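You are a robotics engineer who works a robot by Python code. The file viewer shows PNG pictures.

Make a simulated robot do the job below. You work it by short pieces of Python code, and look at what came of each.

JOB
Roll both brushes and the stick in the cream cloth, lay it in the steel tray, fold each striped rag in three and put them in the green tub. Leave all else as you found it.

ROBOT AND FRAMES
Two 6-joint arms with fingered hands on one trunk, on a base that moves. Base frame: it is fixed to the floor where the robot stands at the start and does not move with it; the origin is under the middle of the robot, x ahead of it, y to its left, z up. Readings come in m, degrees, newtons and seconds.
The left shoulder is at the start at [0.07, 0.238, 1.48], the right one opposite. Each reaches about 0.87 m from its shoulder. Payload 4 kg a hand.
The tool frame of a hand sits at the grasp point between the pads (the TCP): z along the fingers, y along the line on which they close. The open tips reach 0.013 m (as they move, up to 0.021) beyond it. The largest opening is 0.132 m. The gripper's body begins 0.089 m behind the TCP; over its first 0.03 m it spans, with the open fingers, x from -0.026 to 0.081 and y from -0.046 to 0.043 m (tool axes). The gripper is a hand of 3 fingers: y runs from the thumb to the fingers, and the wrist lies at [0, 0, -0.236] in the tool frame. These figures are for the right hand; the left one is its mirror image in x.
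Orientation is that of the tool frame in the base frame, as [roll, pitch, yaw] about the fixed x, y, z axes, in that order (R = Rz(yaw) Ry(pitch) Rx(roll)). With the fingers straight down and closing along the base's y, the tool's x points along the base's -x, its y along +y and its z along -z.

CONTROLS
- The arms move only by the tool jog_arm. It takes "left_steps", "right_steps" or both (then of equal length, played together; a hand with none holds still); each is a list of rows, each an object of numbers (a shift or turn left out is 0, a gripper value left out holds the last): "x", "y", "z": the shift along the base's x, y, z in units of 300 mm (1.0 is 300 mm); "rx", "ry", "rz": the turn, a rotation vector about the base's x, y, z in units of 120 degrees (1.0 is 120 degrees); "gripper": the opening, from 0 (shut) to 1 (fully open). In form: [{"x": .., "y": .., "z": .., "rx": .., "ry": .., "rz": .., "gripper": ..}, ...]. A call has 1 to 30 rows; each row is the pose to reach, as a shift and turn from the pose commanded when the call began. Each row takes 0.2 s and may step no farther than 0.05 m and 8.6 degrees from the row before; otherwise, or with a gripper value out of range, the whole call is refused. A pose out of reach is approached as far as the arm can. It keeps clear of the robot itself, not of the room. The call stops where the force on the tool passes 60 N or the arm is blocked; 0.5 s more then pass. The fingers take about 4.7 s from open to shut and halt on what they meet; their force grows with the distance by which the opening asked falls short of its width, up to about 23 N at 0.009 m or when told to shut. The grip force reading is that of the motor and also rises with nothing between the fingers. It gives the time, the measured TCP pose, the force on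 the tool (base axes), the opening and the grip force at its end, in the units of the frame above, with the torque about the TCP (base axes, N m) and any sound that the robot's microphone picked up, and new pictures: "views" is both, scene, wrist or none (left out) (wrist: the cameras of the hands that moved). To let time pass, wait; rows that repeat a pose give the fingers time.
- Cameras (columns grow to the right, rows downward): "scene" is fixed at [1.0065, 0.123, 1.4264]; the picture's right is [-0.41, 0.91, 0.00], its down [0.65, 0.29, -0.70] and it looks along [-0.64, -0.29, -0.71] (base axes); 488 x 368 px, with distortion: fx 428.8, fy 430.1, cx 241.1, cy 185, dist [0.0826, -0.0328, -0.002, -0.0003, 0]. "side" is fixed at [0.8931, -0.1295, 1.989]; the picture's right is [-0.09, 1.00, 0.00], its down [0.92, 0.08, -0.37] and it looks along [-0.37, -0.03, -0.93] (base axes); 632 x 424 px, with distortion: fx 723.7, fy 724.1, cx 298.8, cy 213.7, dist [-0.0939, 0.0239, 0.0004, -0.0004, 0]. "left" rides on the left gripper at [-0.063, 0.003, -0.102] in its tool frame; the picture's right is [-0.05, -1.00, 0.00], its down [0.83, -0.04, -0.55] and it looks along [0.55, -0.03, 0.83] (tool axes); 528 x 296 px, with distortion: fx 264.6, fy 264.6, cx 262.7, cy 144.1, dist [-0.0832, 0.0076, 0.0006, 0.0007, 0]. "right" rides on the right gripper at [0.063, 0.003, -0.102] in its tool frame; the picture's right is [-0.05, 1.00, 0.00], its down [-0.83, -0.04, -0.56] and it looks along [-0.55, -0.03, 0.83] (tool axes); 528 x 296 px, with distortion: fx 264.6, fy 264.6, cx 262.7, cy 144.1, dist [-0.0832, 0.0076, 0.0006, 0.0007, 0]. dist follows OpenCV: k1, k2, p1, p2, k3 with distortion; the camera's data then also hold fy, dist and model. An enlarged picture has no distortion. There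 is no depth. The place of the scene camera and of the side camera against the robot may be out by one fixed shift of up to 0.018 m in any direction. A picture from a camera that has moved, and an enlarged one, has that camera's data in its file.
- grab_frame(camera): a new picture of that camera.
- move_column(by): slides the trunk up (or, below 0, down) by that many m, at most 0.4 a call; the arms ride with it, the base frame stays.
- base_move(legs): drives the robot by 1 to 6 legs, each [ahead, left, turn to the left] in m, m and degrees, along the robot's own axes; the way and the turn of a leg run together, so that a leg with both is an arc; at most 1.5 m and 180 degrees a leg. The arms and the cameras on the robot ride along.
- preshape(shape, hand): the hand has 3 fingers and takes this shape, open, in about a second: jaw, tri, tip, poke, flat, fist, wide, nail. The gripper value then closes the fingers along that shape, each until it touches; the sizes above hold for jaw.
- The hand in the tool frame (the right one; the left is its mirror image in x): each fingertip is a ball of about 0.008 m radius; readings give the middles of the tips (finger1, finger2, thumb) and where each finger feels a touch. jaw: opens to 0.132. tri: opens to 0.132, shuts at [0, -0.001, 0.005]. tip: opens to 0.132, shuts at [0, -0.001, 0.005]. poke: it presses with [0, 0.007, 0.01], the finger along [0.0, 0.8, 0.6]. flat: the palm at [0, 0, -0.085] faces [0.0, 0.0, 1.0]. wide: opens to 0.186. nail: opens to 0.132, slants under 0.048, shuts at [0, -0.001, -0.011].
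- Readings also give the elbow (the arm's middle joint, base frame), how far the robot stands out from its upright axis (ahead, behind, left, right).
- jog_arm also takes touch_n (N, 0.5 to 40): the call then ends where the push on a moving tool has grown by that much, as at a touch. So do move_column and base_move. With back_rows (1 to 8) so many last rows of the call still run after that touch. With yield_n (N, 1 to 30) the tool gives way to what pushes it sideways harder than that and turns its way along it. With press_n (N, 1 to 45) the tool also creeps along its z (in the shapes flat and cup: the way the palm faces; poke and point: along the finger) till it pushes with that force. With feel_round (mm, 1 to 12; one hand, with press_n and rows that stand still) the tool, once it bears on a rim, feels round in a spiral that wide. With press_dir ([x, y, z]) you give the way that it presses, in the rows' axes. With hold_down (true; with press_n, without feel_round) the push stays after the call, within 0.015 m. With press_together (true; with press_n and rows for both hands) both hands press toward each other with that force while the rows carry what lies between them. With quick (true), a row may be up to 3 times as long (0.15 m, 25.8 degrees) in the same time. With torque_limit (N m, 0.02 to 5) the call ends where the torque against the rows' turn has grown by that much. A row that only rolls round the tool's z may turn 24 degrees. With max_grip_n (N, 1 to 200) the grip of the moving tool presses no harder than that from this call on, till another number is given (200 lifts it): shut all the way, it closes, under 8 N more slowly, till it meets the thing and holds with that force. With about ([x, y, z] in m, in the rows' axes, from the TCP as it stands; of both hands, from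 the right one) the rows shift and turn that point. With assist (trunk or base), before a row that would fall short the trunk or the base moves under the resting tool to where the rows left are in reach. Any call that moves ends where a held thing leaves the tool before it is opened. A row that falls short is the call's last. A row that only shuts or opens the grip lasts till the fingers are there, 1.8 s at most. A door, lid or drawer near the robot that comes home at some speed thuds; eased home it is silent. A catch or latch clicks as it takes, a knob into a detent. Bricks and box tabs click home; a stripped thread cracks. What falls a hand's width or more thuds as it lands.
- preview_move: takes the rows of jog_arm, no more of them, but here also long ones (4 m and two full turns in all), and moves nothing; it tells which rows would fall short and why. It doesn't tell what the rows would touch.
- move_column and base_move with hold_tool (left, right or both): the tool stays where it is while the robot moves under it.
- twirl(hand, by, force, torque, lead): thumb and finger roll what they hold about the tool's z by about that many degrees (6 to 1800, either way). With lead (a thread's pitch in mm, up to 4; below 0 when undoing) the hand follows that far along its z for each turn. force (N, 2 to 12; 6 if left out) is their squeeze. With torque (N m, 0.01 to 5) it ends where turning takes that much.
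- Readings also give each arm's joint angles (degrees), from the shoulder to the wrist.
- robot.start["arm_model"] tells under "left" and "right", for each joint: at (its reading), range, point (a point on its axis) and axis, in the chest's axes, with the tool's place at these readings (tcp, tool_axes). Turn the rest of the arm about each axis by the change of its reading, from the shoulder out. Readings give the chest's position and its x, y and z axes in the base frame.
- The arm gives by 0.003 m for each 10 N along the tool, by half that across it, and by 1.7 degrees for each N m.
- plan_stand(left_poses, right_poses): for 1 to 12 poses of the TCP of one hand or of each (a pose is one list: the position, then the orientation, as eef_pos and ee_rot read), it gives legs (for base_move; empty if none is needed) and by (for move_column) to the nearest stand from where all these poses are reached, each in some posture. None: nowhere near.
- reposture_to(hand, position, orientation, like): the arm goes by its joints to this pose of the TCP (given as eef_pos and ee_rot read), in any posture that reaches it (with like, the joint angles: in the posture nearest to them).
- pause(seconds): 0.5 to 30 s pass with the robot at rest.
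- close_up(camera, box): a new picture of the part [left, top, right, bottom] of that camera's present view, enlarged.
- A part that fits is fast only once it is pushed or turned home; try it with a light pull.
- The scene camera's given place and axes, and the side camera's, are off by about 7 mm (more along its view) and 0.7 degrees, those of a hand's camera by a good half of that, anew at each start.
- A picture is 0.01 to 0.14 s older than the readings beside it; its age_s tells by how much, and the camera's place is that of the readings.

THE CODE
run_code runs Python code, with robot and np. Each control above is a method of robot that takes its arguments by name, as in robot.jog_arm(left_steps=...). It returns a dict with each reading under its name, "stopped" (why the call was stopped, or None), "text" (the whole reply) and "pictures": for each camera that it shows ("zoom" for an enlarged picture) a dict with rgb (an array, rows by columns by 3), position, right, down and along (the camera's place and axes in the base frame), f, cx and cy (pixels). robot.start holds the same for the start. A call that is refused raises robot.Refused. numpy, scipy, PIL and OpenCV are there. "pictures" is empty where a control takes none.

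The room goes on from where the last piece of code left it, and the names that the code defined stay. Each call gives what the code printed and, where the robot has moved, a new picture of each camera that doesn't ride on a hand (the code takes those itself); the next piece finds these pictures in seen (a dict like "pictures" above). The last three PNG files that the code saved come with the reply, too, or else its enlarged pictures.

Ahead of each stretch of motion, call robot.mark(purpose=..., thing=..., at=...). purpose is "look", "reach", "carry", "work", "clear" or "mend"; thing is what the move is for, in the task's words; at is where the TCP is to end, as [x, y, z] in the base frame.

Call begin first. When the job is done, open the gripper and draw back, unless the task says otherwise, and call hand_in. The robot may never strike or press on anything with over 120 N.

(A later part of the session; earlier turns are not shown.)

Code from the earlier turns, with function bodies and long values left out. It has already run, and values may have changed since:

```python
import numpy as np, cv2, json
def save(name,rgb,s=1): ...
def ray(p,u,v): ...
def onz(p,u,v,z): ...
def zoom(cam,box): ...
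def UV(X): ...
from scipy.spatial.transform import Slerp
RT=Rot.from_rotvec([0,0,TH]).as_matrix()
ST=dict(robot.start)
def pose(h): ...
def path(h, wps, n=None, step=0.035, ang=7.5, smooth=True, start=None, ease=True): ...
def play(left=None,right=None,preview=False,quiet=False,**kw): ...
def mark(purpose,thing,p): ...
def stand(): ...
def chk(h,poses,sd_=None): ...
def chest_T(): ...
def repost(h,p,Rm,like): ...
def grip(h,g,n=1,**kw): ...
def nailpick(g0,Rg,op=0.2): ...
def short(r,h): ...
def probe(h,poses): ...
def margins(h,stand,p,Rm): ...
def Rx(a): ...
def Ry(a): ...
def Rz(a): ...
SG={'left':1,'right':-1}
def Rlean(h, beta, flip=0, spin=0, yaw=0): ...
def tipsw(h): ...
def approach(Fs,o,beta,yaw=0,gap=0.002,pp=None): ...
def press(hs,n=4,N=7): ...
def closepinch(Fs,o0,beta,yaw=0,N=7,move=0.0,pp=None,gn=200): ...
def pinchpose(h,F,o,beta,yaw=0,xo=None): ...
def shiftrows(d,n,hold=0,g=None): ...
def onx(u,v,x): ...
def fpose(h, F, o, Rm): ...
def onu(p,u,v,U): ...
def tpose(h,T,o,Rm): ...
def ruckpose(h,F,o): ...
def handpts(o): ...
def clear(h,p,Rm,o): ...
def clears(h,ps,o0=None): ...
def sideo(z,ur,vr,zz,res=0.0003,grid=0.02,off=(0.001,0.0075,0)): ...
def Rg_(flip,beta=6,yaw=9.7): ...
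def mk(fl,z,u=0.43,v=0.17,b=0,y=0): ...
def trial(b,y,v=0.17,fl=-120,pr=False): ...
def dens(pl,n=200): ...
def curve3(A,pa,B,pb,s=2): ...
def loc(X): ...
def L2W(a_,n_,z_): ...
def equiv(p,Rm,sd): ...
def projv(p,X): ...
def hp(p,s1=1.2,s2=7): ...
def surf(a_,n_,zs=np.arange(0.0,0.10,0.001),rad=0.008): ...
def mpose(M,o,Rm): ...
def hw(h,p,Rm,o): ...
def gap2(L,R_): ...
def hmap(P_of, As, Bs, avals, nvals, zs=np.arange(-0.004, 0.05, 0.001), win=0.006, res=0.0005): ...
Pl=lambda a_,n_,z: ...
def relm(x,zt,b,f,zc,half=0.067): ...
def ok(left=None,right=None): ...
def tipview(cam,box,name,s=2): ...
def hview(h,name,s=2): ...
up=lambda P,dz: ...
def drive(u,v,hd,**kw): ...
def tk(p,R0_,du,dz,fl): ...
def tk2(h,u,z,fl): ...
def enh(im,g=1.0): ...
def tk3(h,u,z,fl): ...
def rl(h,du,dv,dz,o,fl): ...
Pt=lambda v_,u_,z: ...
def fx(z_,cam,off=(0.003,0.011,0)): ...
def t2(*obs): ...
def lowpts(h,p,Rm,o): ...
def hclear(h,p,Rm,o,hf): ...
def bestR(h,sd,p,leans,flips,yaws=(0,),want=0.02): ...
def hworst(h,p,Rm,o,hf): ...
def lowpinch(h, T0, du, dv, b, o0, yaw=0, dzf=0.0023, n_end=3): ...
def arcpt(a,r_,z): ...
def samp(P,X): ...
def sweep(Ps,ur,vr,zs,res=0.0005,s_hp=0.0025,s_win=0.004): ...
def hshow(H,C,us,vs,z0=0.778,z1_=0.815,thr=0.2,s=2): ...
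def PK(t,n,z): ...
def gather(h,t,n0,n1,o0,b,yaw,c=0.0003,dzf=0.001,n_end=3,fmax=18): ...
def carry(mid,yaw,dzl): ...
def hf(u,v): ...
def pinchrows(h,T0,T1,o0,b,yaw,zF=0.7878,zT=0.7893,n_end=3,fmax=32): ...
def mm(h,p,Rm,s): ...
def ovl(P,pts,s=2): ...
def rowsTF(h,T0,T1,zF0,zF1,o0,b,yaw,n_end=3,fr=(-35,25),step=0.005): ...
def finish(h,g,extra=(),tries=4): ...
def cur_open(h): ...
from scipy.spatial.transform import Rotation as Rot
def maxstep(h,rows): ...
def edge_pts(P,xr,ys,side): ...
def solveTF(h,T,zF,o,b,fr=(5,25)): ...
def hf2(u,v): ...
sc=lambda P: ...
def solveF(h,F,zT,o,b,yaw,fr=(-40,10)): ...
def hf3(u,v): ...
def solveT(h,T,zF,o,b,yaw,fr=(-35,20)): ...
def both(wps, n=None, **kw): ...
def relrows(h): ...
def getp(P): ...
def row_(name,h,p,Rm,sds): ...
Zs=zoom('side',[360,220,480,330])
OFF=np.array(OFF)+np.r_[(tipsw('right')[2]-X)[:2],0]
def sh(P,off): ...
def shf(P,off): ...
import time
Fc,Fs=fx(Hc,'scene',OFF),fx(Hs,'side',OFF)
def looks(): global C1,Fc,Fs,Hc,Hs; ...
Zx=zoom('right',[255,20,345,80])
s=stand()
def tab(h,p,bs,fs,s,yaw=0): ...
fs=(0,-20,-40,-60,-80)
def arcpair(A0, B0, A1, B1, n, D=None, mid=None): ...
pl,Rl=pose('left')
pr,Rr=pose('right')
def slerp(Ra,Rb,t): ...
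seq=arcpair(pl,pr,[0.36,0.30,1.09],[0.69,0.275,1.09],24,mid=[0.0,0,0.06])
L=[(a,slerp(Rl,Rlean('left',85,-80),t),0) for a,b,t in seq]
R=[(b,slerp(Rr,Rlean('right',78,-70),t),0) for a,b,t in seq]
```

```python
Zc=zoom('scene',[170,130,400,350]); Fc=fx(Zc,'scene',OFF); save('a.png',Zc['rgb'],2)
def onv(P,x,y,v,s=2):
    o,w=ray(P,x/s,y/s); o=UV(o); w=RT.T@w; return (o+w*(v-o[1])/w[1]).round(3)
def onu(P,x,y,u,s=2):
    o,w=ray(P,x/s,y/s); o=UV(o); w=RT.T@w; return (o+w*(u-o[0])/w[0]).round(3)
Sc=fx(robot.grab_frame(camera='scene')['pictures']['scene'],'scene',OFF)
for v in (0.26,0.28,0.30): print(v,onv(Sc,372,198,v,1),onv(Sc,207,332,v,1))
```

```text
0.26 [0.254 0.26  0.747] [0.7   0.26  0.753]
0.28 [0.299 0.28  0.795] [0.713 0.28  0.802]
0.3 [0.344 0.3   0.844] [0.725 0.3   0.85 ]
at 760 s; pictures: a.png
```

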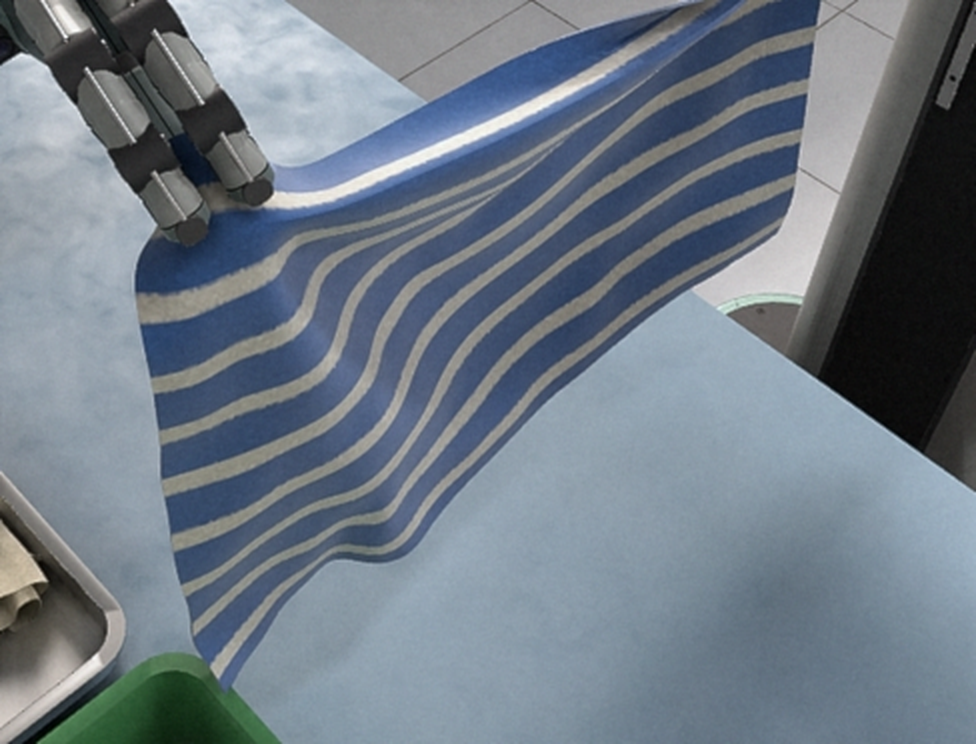

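```python
n=18
L=path('left',[(np.array([0.348,0.305,1.05]),Rlean('left',82,-80),0),(np.array([0.350,0.36,0.99]),Rlean('left',72,-80),0),(np.array([0.355,0.43,0.90]),Rlean('left',62,-80),0)],n)
R=path('right',[(np.array([0.672,0.285,1.05]),Rlean('right',76,-68),0),(np.array([0.672,0.325,0.99]),Rlean('right',74,-62),0),(np.array([0.668,0.345,0.92]),Rlean('right',70,-58),0)],n)
print(chk('left',L),chk('right',R),max(np.linalg.norm(a[0]-b[0]) for a,b in zip(L,R)))
def look2():
    global Zc,Zs,Fc,Fs
    Zc=zoom('scene',[170,110,488,368]); Zs=zoom('side',[330,190,632,424]); Fc,Fs=fx(Zc,'scene',OFF),fx(Zs,'side',OFF)
    save('a.png',Zc['rgb'],2); save('b.png',Zs['rgb'],2)
if ok(L,R):
    mark('work','blue striped rag',L[-1][0])
    play(L,R); look2()
```

```text
(0.025, 'ring', 0) (0.019, 'far', 17) 0.33123419856873976
left uvz [0.3562 0.4301 0.9002] z [ 0.46 -0.88 -0.08] y [ 0.17 -0.    0.99] open 0.0 gf 15.9 F [2.7 0.1 3.9] q [-36.7, 26.3, 0.0, 99.8, 125.5, -59.3, -111.1]
right uvz [0.6677 0.3454 0.9202] z [ 0.29  0.94 -0.18] y [0.53 0.01 0.85] open 0.0003 gf 16.0 F [-2.  -2.5  0.8] q [28.2, -9.3, 0.0, 46.2, 76.9, -64.5, -71.5]
t 764.2 stopped None chest [0.06  0.269 1.34 ] base [0.1566, 0.2242, -23.3]
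  | left joints allow a turn about the tool's z of: [60.0, -280.0]
  | right joints allow a turn about the tool's z of: [240.0, -100.0]
at 764 s; pictures: scene, side, a.png, b.png
```

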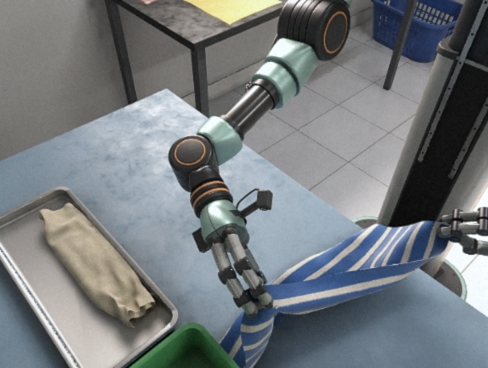

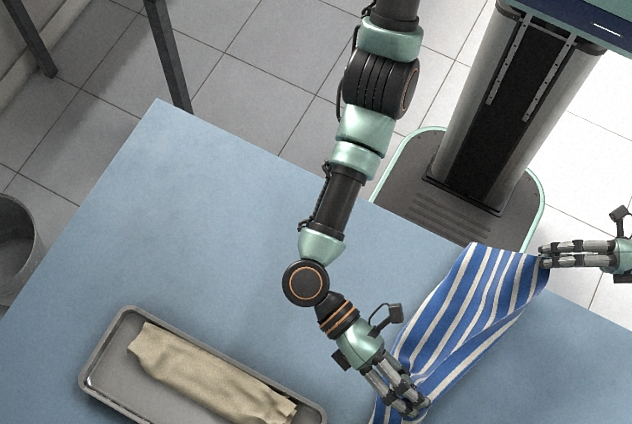

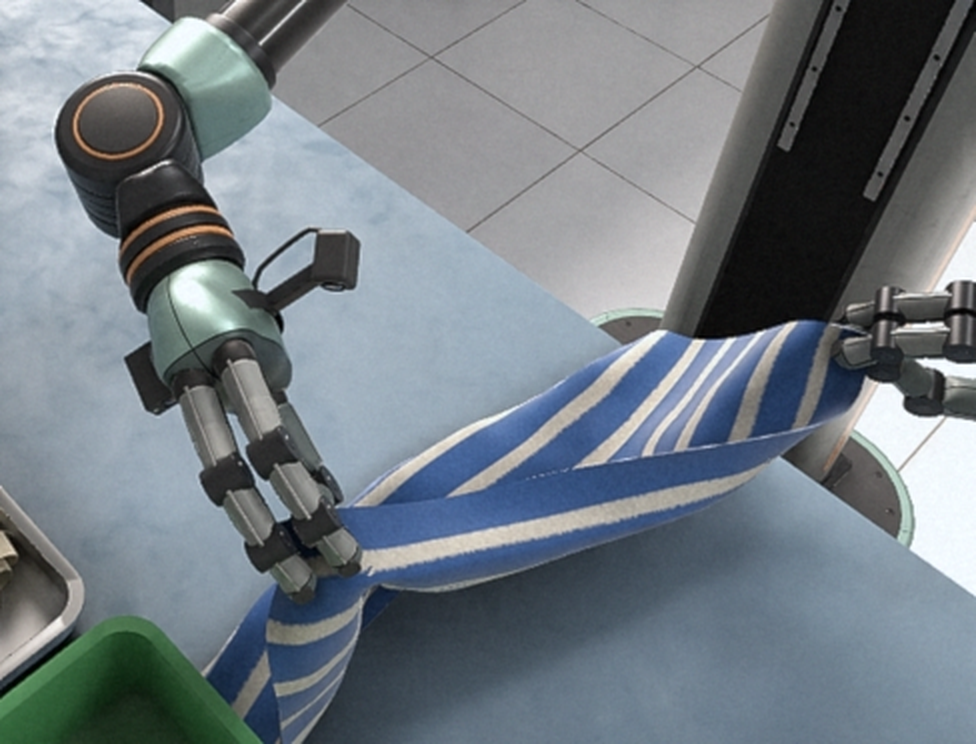

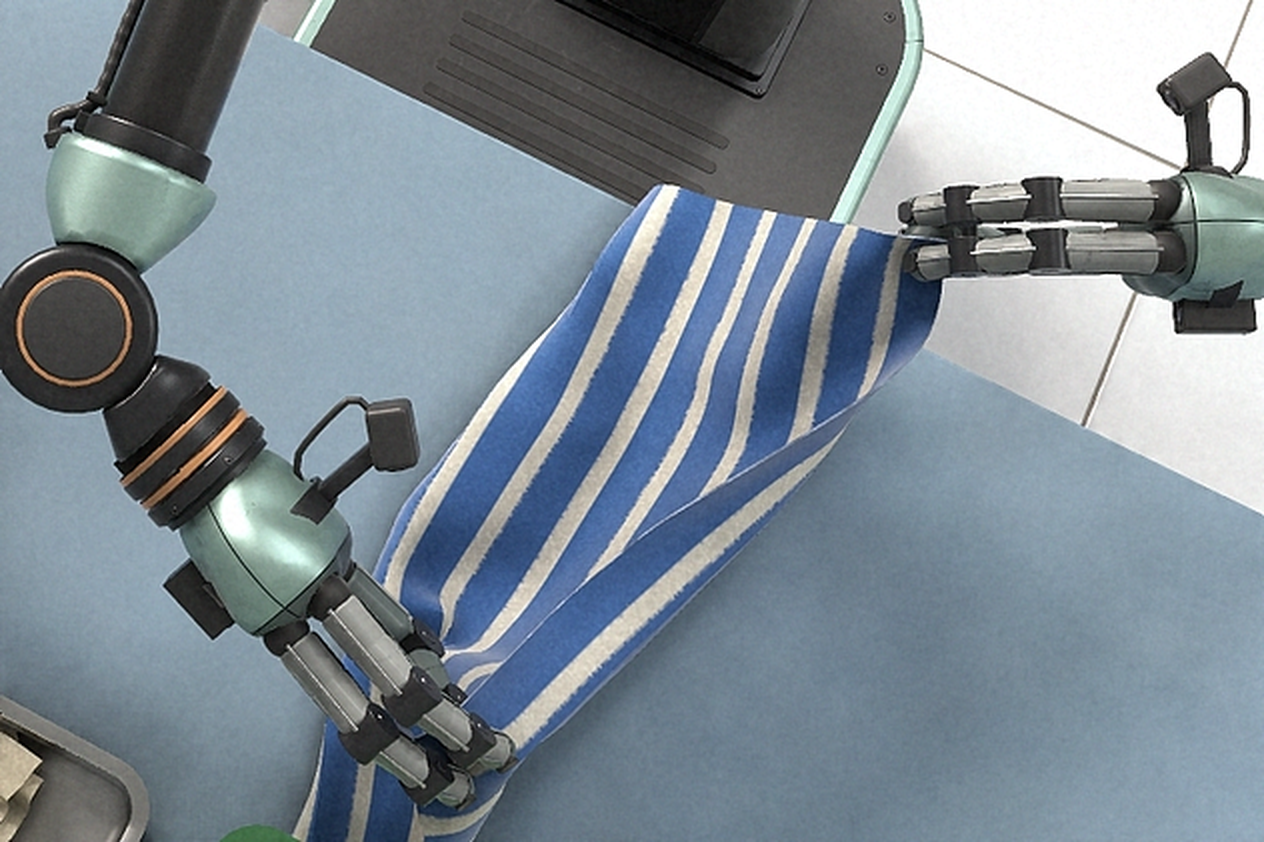

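```python
drive(0.06,0.42,0); look2()
hview('right','c.png')
```

```text
left uvz [0.3547 0.5813 0.9006] z [ 0.46 -0.88 -0.08] y [0.17 0.   0.99] open 0.0 gf 16.6 F [2.7 0.3 3.9] q [-36.7, 26.3, 0.0, 99.6, 125.8, -59.5, -111.6]
right uvz [0.6671 0.4952 0.9201] z [ 0.29  0.94 -0.18] y [0.53 0.   0.85] open 0.0003 gf 16.7 F [-1.8 -2.   0.6] q [28.3, -9.2, 0.0, 46.1, 77.0, -64.6, -71.6]
t 766.5 stopped None chest [0.059 0.421 1.34 ] base [0.2209, 0.361, -23.5]
at 767 s; pictures: scene, side, a.png, b.png, c.png
```

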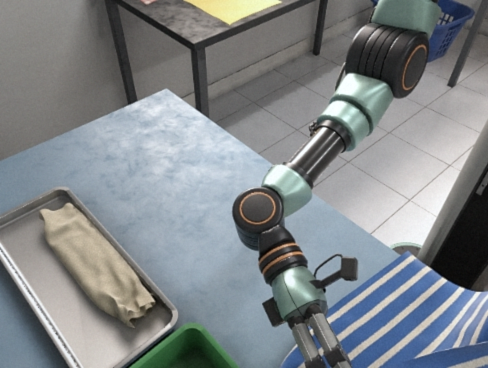

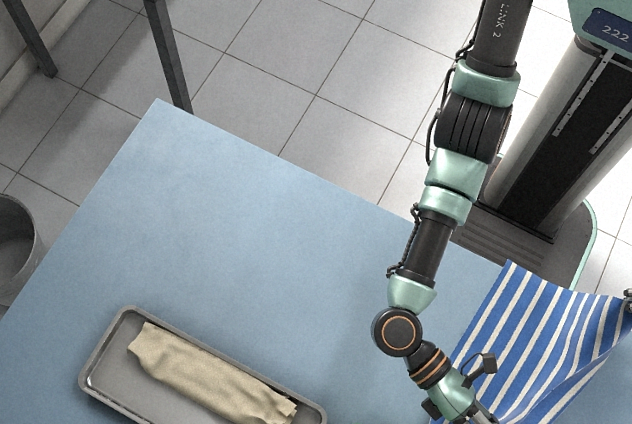

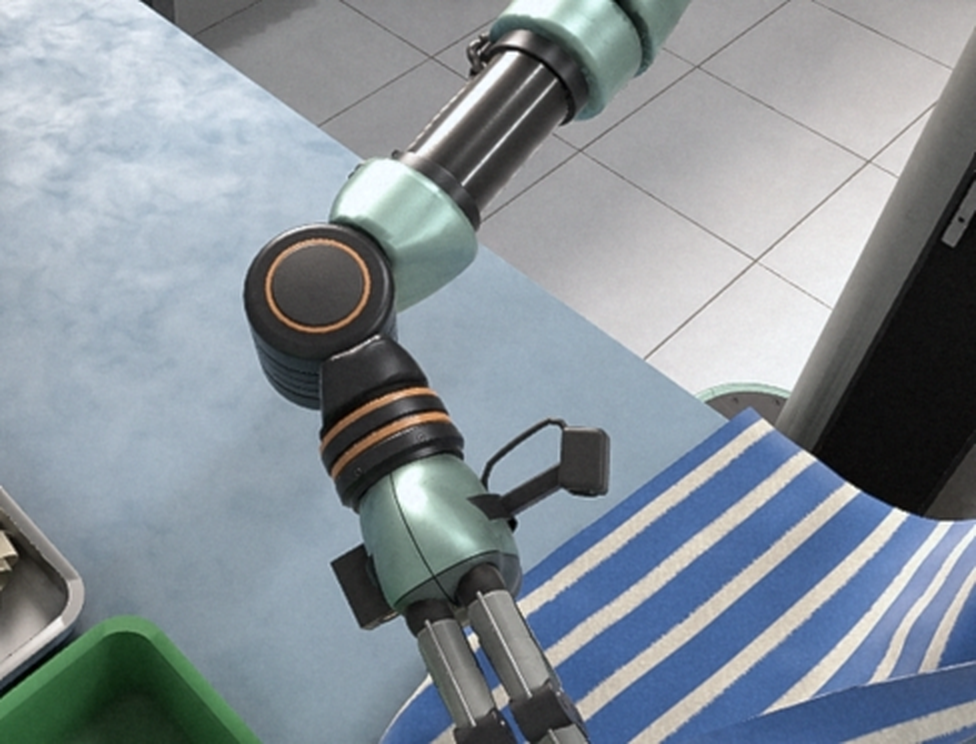

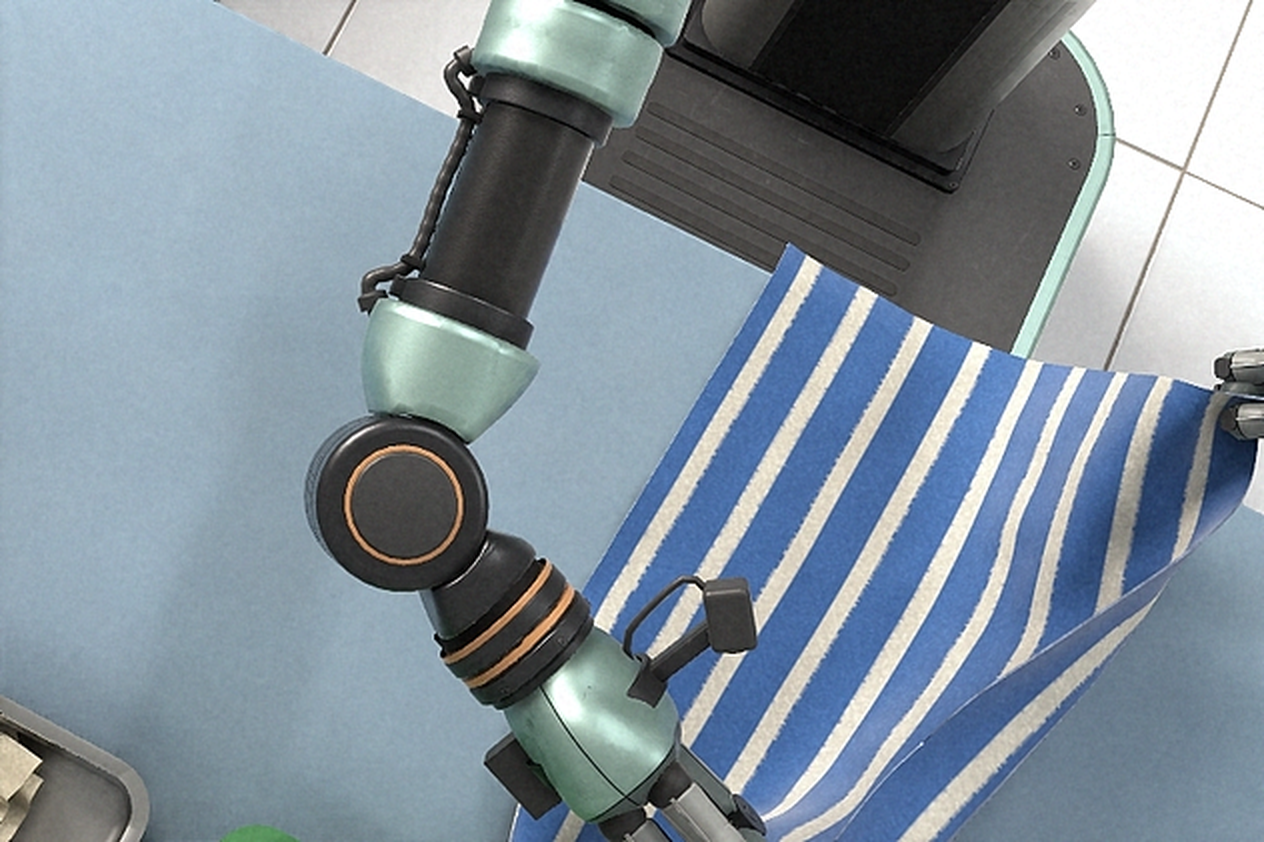

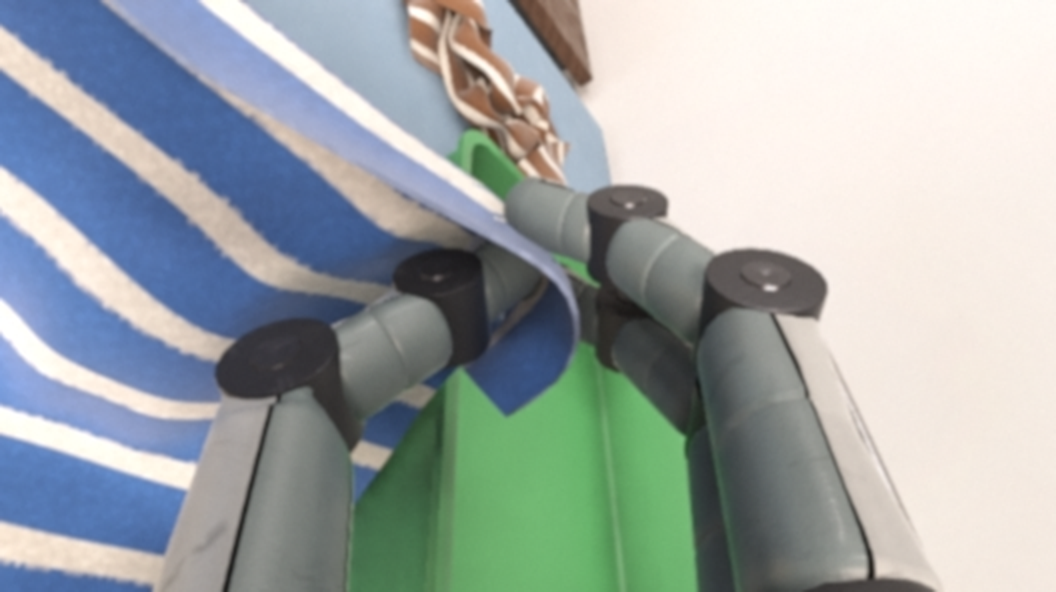

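```python
print('C4',t2((Fc,750,408),(Fs,788,243)), UV(onz(Fs,788/2,243/2,0.782)).round(4),UV(onz(Fc,750/2,408/2,0.782)).round(4))
print('edge side',[UV(onz(Fs,x/2,y/2,0.78)).round(4) for x,y in [(215,0),(450,116),(600,190),(770,274)]])
print('edge scene',[UV(onz(Fc,x/2,y/2,0.78)).round(4) for x,y in [(330,132),(500,255),(645,360),(728,421)]])
print('stripes',[UV(onz(Fs,x/2,y/2,0.782)).round(4) for x,y in [(813,261),(869,291),(925,321),(982,346)]])
print('long edge',[UV(onz(Fs,x/2,y/2,0.782)).round(4) for x,y in [(700,390),(590,580),(515,810)]])
s=stand(); fs=(-60,-70,-80,-90)
tab('right',[0.355,0.385,0.78],(30,40,50,60),fs,s)
tab('right',[0.355,0.385,0.78],(30,40,50,60),fs,(0.06,0.47,0,1.34))
save('a.png',ovl(Fs,np.vstack([tipsw('left'),tipsw('right')])))
```

```text
C4 (array([0.3375, 0.3911, 0.7716]), array([0.0001, 0.0001])) [0.342 0.39  0.782] [0.3462 0.3934 0.782 ]
edge side [array([0.3593, 0.0794, 0.78  ]), array([0.3598, 0.2136, 0.78  ]), array([0.36  , 0.2966, 0.78  ]), array([0.3604, 0.3886, 0.78  ])]
edge scene [array([0.3584, 0.0343, 0.78  ]), array([0.3603, 0.2049, 0.78  ]), array([0.3617, 0.327 , 0.78  ]), array([0.3629, 0.3894, 0.78  ])]
stripes [array([0.3449, 0.4045, 0.782 ]), array([0.3462, 0.4346, 0.782 ]), array([0.3475, 0.4645, 0.782 ]), array([0.3461, 0.4936, 0.782 ])]
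long edge [array([0.4323, 0.381 , 0.782 ]), array([0.5424, 0.3716, 0.782 ]), array([0.655 , 0.3841, 0.782 ])]
right [0.355 0.385 0.78 ]
    30  -47a  -33a  -21a  -11a
    40    0a    6a   13a   18a
    50   37a   39a   41a   43a
    60   63a   63a   62a   59f
right [0.355 0.385 0.78 ]
    30   15a   21a   26a   30a
    40   60a   60a   59a   59a
    50   92a   89a   86a   64f
    60  111f   95f   76f   57f
at 767 s; pictures: a.png
```

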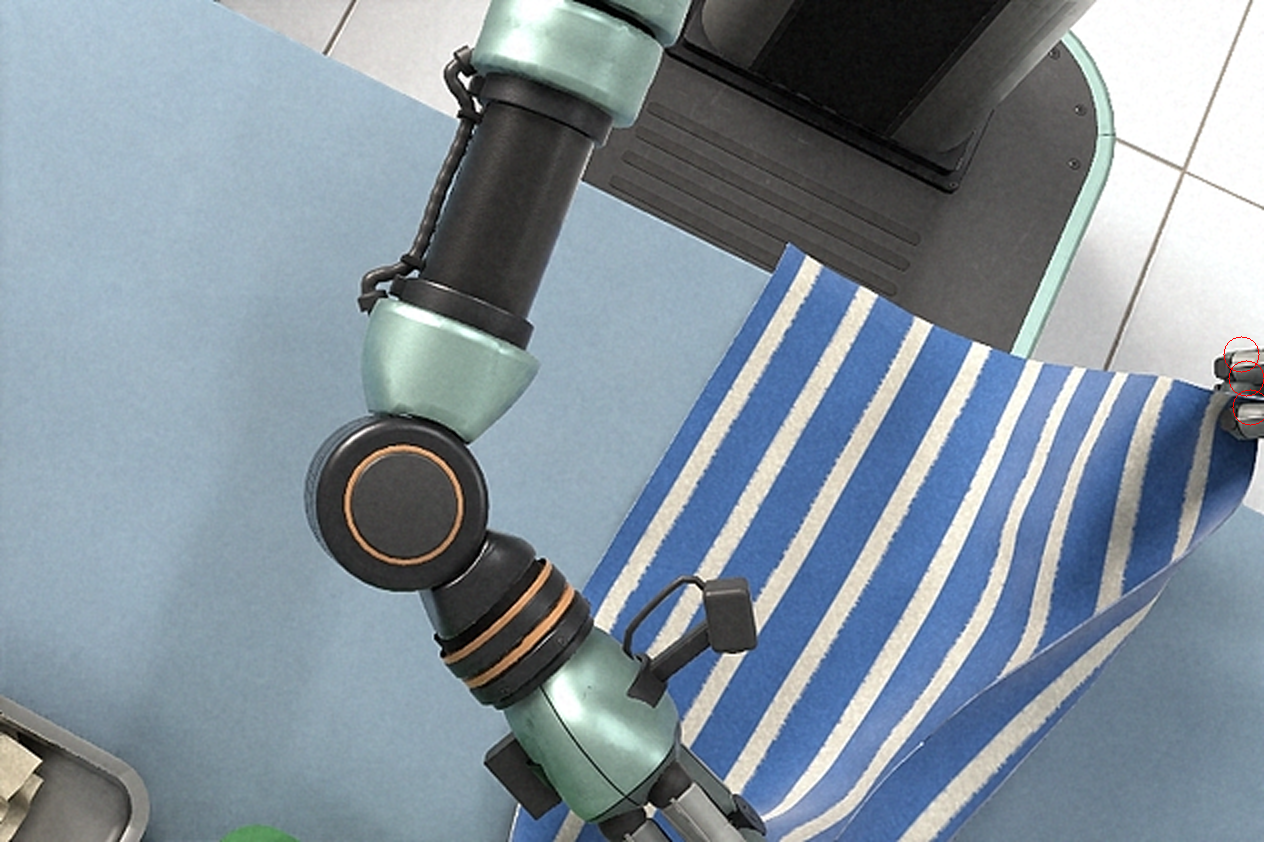

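```python
pr,Rr=pose('right'); Re=Rlean('right',48,-80); o=0.036
rows=[(pr+[0,-0.002*i,0],Rr,0.0056*(i+1)/.132) for i in range(4)]
pe=tpose('right',[0.322,0.392,0.748],o,Re)
R=rows+path('right',[(pr+[-0.02,-0.07,0.02],Rr,o/.132),(np.array([0.45,0.36,0.92]),Rlean('right',58,-72),o/.132),(np.array([0.32,0.36,0.87]),Re,o/.132),(pe+[-0.004,-0.005,0.02],Re,o/.132),(pe,Re,o/.132)],22,start=(rows[-1][0],Rr))
print(chk('right',R),maxstep('right',R),min(clear('right',x[0],x[1],x[2]*.132) for x in R),min(hclear('right',x[0],x[1],x[2]*.132,hf2) for x in R[:14]))
if ok(right=R):
    mark('reach','blue striped rag, corner of the short edge',tpose('right',[0.358,0.413,0.797],0,Re))
    play(right=R)
    Zs=zoom('side',[440,200,632,350]); Fs=fx(Zs,'side',OFF); save('a.png',ovl(Fs,tipsw('right')))
    C1=hview('right','b.png')
```

```text
(0.019, 'far', 0) (0.0246, 2.26) 0.018026473381314113 0.0922939246333605
left uvz [0.3538 0.5807 0.901 ] z [ 0.46 -0.88 -0.08] y [ 0.17 -0.    0.99] open 0.0 gf 15.6 F [2.9 0.3 4. ] q [-36.7, 26.2, 0.0, 99.6, 125.8, -59.6, -111.6]
right uvz [0.324  0.3886 0.7755] z [ 0.66  0.74 -0.12] y [0.17 0.   0.98] open 0.0347 gf 0.1 F [-2.  -1.4  0. ] q [-33.1, -4.0, 0.0, 75.6, 115.0, -57.1, -136.5]
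t 773.6 stopped None chest [0.057 0.421 1.34 ] base [0.2209, 0.361, -23.5]
  | right joints allow a turn about the tool's z of: [310.0, -30.0]
at 774 s; pictures: scene, side, a.png, b.png
```

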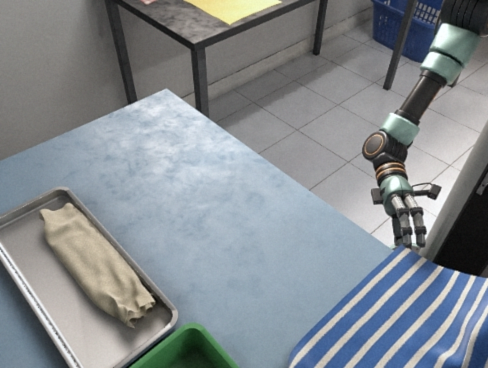

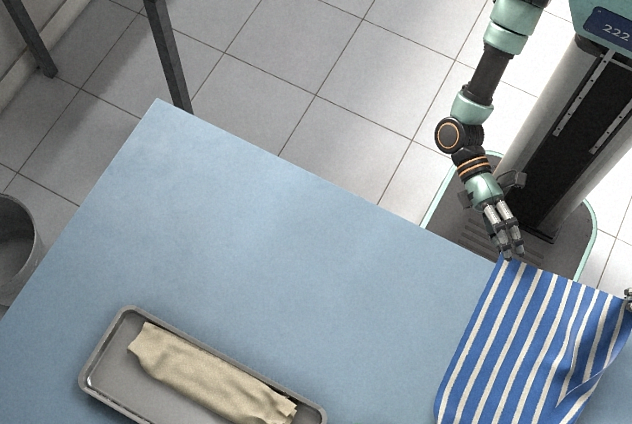

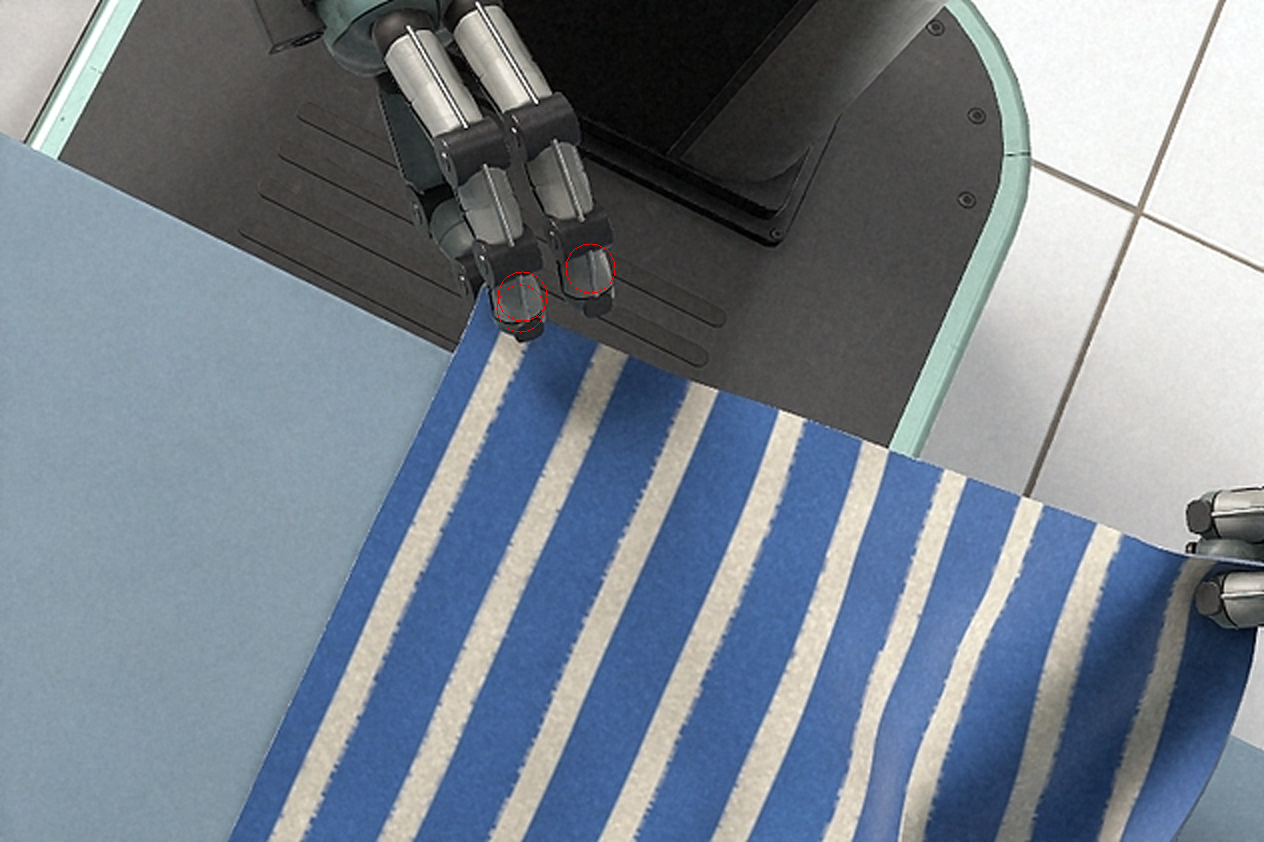

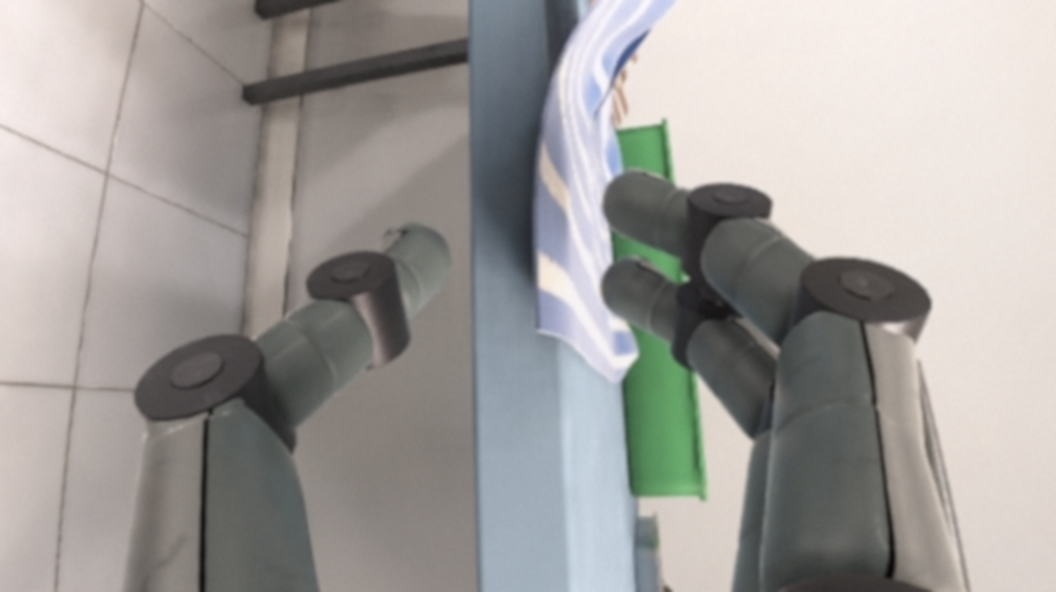

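```python
OFF=np.array([-0.003,0.0148,0]); Fs=fx(Zs,'side',OFF)
C4,e=t2((Fs,484,285),(C1,537,333)); print(C4,e,[UV(onz(Fs,x/2,y/2,0.78)).round(4) for x,y in [(5,135),(448,352)]])
def edgegrasp(h,uc,vc,ue,b=48,o0=0.036,depth=0.022,dv=0.022,f=-80):
    # corner at (uc,vc); table edge at ue; returns approach rows and closing rows
    Re=Rlean(h,b,f); v=vc-SG[h]*dv; ut=min(ue-0.0125,uc+depth)
    A=path(h,[(tpose(h,[ut-0.003,v,0.749],o0,Re),Re,o0/.132),(tpose(h,[ut,v,0.762],o0,Re),Re,o0/.132)],5)
    B=[]
    for i,(uu,zz) in enumerate([(ut,0.772),(ut,0.782),(ut+0.002,0.791),(max(ut,uc+depth-0.004),0.797),(max(ut,uc+depth),0.799),(max(ut,uc+depth),0.80),(max(ut,uc+depth),0.80),(max(ut,uc+depth),0.80),(max(ut,uc+depth),0.80)]):
        o=max(0,o0-0.0056*(i+1)); B.append((tpose(h,[uu,v,zz],o,Re),Re,o/.132))
    return A,B
A,B=edgegrasp('right',C4[0],C4[1],0.357)
print([round(clear('right',x[0]+[0.004,0,0],x[1],x[2]*.132),4) for x in A+B],chk('right',A+B))
```

```text
[0.3297 0.3754 0.7761] [0.0004 0.0004] [array([0.3576, 0.2193, 0.78  ]), array([0.3577, 0.374 , 0.78  ])]
[0.0128, 0.0104, 0.0057, 0.0028, 0.0017, 0.0017, 0.0019, 0.0044, 0.0086, 0.0085, 0.0093, 0.0092, 0.0092, 0.0092] (0.022, 'abd', 7)
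at 774 s; pictures: none, as the robot has not moved
```

```python
if ok(right=A+B):
    play(right=A,quiet=True)
    r=finish('right',B); print(ST['right_fingertips'])
    Zs=zoom('side',[440,200,632,350]); save('a.png',Zs['rgb'],2)
    save('b.png',np.vstack([zoom('right',[170,40,370,220])['rgb'],zoom('left',[170,40,370,220])['rgb']]),2)
```

```text
left uvz [0.3538 0.5807 0.901 ] z [ 0.46 -0.88 -0.08] y [ 0.17 -0.    0.99] open 0.0 gf 16.4 F [2.8 0.3 3.9] q [-36.7, 26.2, 0.0, 99.6, 125.8, -59.6, -111.6]
right uvz [0.3511 0.3942 0.8103] z [ 0.66  0.74 -0.11] y [ 0.17 -0.    0.99] open 0.0 gf 15.2 F [-2.1 -1.5 -0.2] q [-34.7, -5.6, 0.0, 85.0, 109.1, -53.9, -128.0]
t 777.3 stopped None chest [0.057 0.421 1.34 ] base [0.2209, 0.361, -23.5]
  | right joints allow a turn about the tool's z of: [300.0, -40.0]
[[0.0122, 0.0017, 0.0056], [-0.0121, 0.0048, 0.0058], [0.0003, -0.0052, 0.0041]]
at 777 s; pictures: scene, side, a.png, b.png
```

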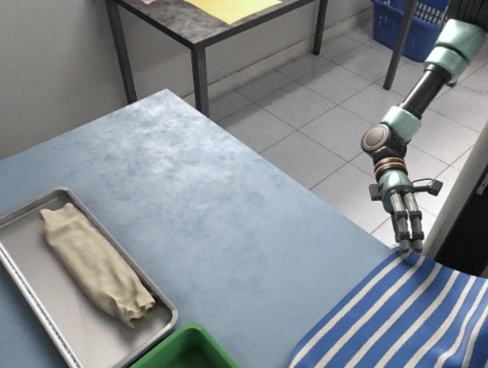

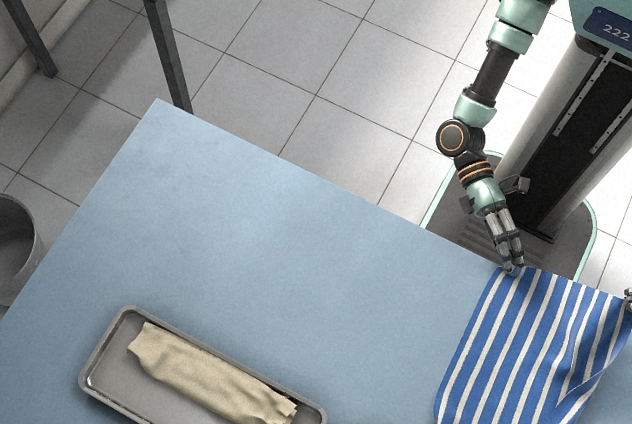

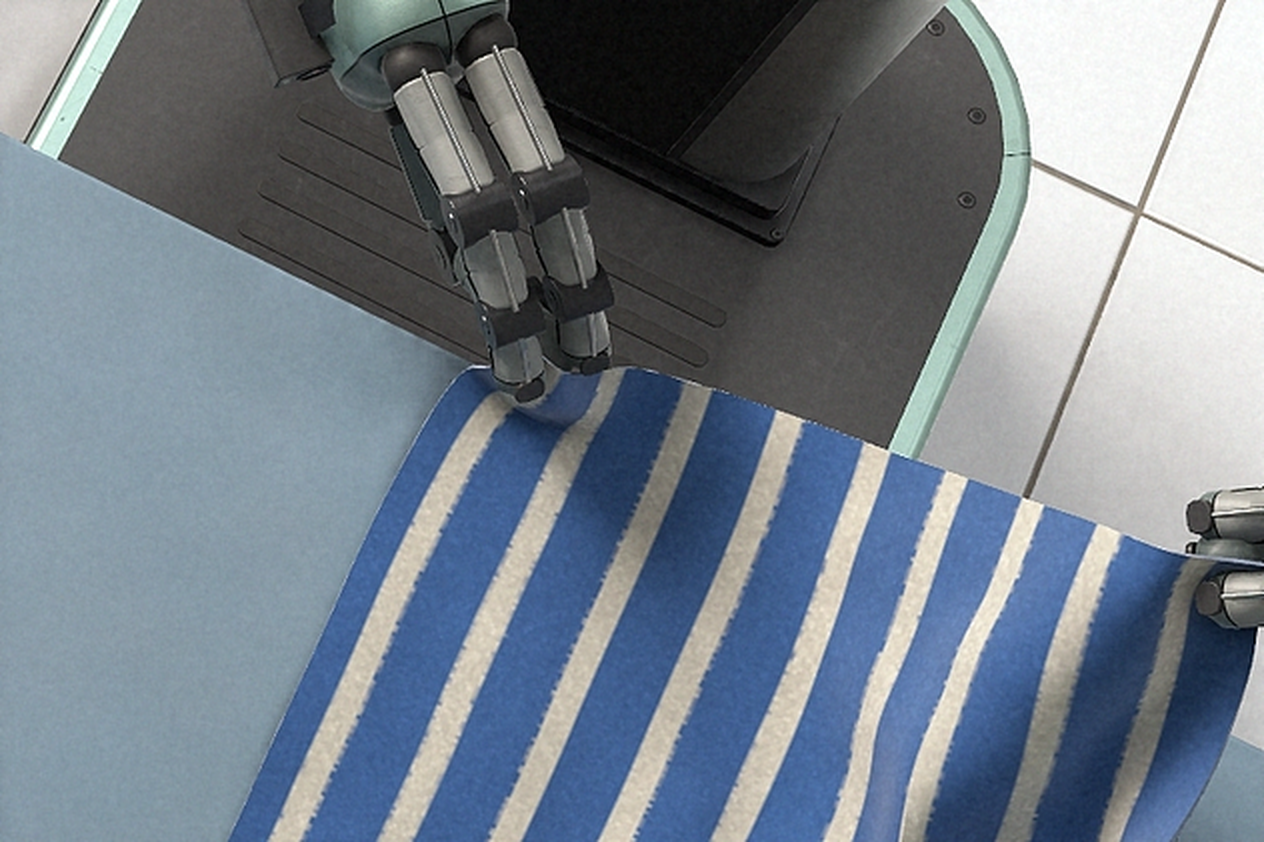

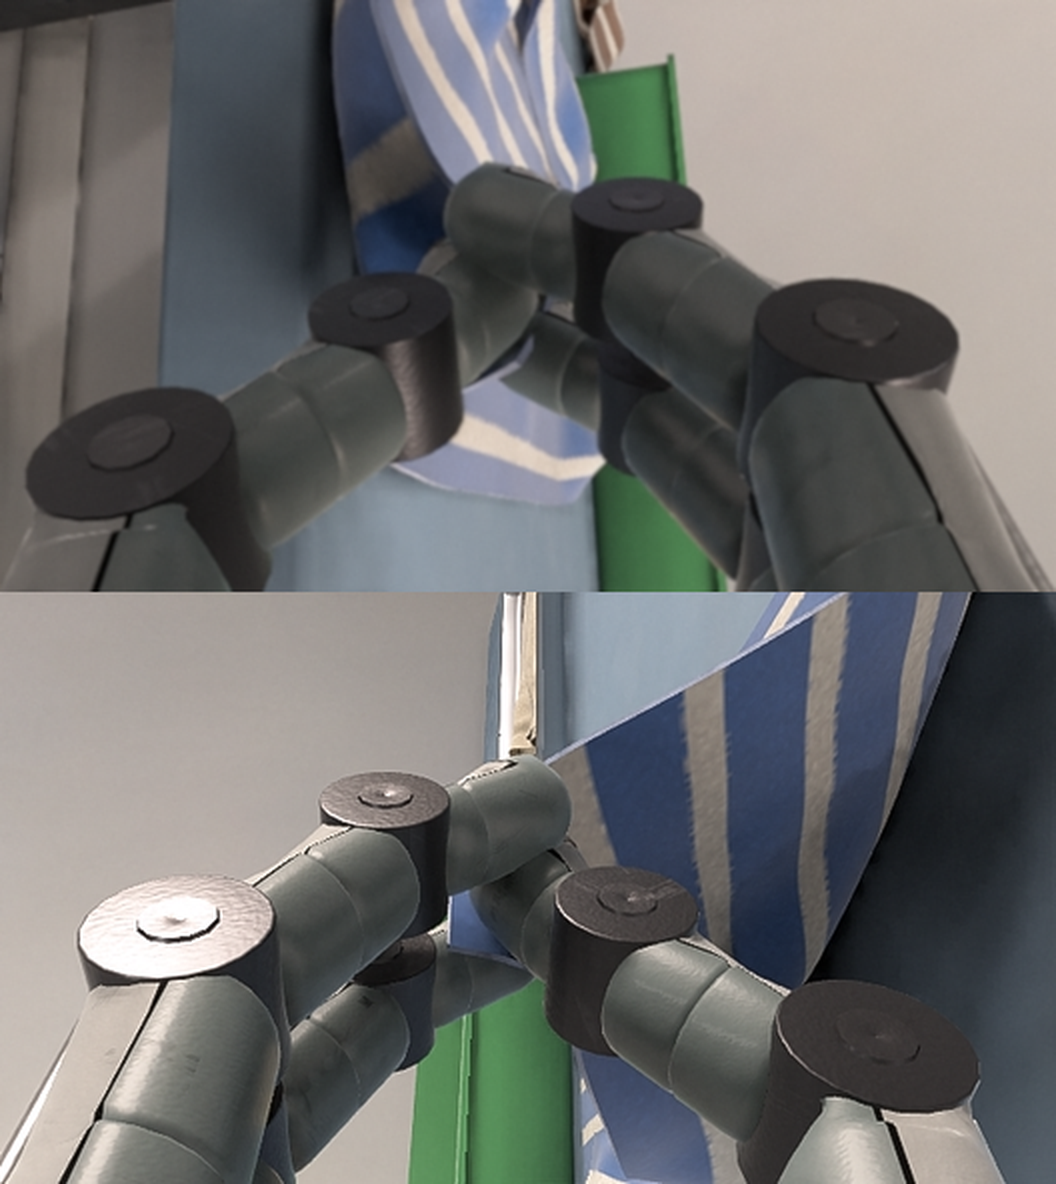

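```python
save('a.png',zoom('side',[490,240,550,290])['rgb'],2); save('b.png',zoom('scene',[380,225,440,275])['rgb'],2); save('c.png',enh(zoom('right',[215,90,315,190])['rgb'],1.3),2)
```

```text
at 777 s; pictures: a.png, b.png, c.png
```

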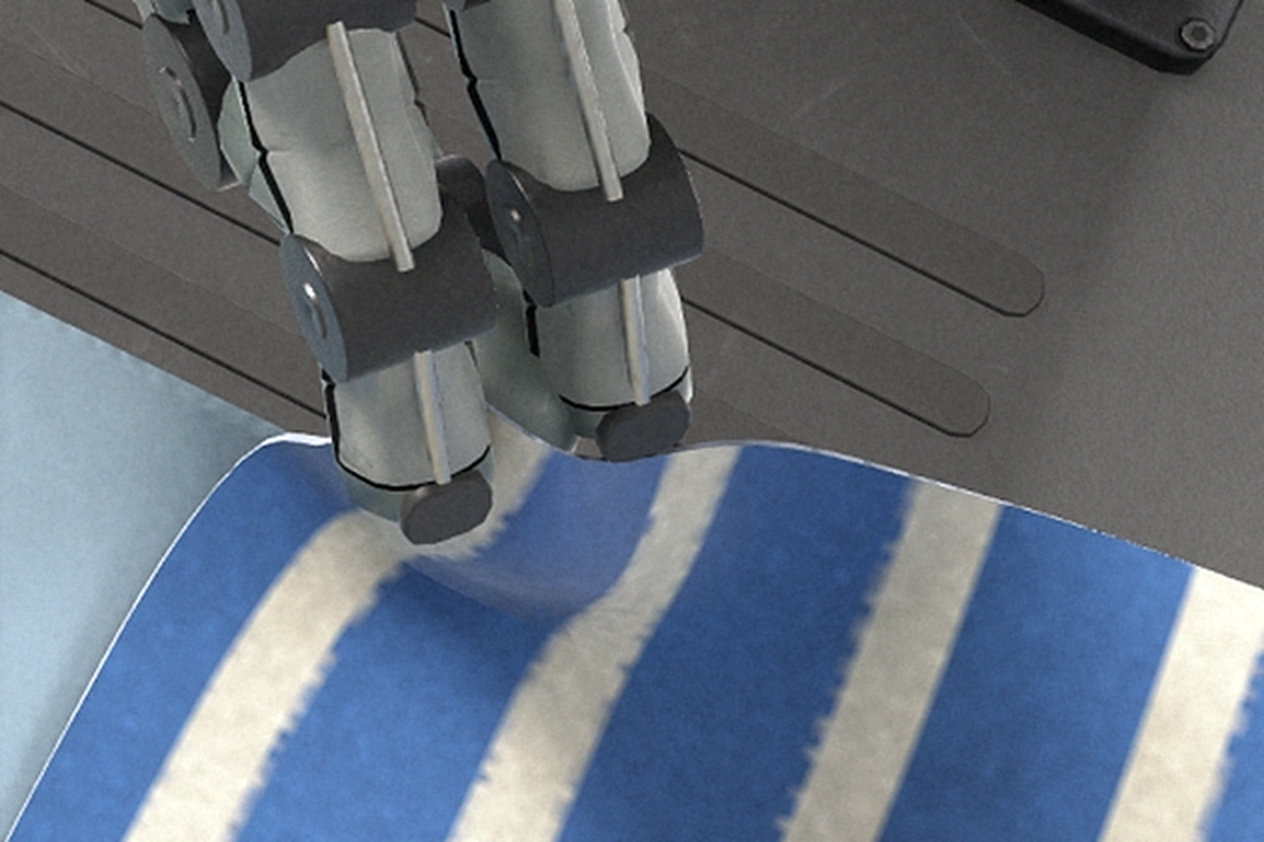

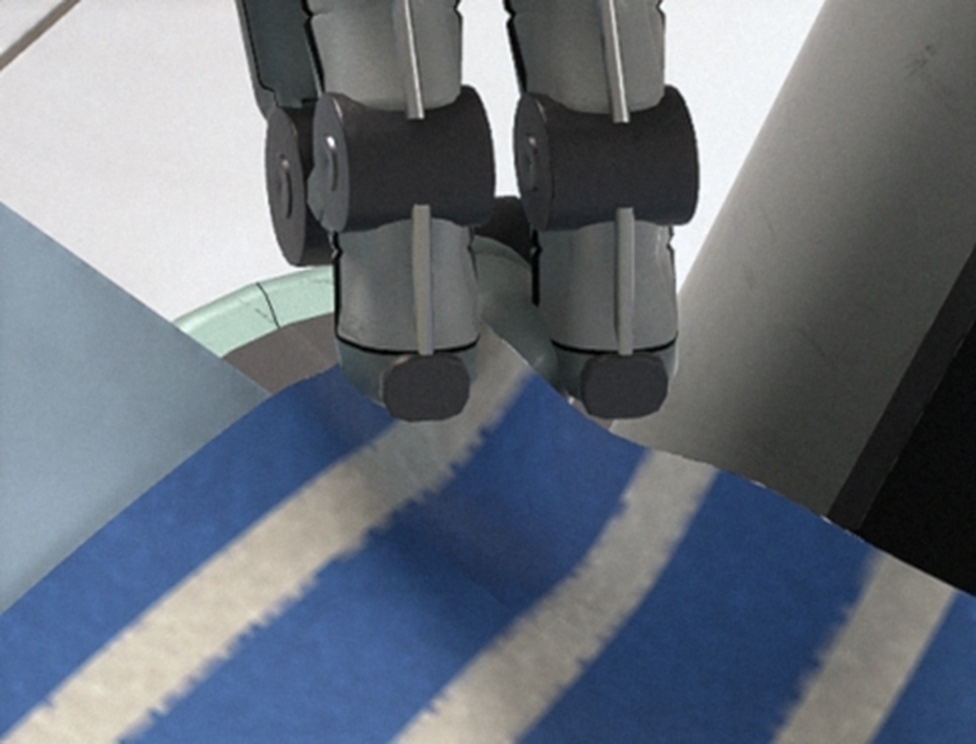

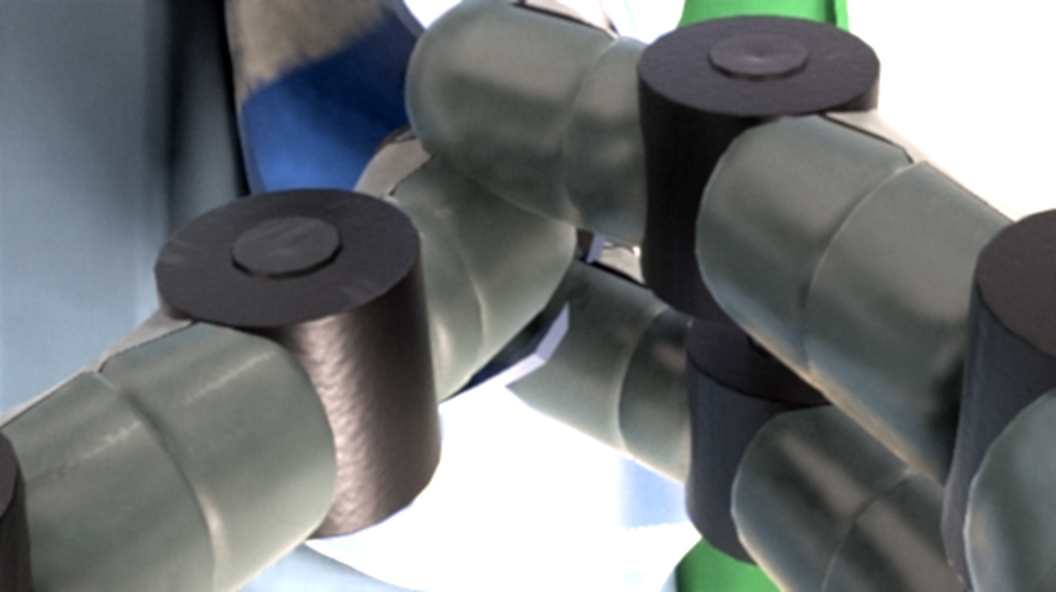

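```python
Re=Rlean('right',48,-80)
T=lambda u,v,z,o:(tpose('right',[u,v,z],o,Re),Re,o/.132)
rows=path('right',[T(0.335,0.392,0.79,0),T(0.324,0.390,0.773,0)],5)
rows+=[T(0.323,0.390,0.770,0.0056),T(0.322,0.390,0.765,0.011),T(0.321,0.390,0.759,0.017),T(0.321,0.390,0.753,0.022),T(0.322,0.391,0.747,0.028),T(0.324,0.392,0.744,0.033),T(0.326,0.393,0.743,0.038)]
print([round(clear('right',x[0]+[0.004,0,0],x[1],x[2]*.132),4) for x in rows])
if ok(right=rows):
    mark('mend','blue striped rag, corner of the short edge',T(0.344,0.40,0.775,0)[0])
    play(right=rows)
    Zs=zoom('side',[440,200,632,350]); Fs=fx(Zs,'side',OFF); save('a.png',ovl(Fs,tipsw('right')))
    C1=hview('right','b.png')
```

```text
[0.0095, 0.0105, 0.0141, 0.0123, 0.0126, 0.0137, 0.0139, 0.0138, 0.0126, 0.0107, 0.0093, 0.0101]
left uvz [0.3538 0.5807 0.901 ] z [ 0.46 -0.88 -0.08] y [ 0.17 -0.    0.99] open 0.0 gf 15.9 F [2.8 0.4 4. ] q [-36.7, 26.2, 0.0, 99.6, 125.8, -59.6, -111.6]
right uvz [0.3278 0.3901 0.7707] z [ 0.66  0.75 -0.11] y [ 0.17 -0.    0.99] open 0.0366 gf 0.1 F [-1.8 -1.6 -0.3] q [-31.7, -4.1, 0.0, 73.4, 115.6, -57.5, -137.4]
t 780.8 stopped None chest [0.057 0.421 1.34 ] base [0.2209, 0.361, -23.5]
  | right joints allow a turn about the tool's z of: [310.0, -30.0]
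at 781 s; pictures: scene, side, a.png, b.png
```

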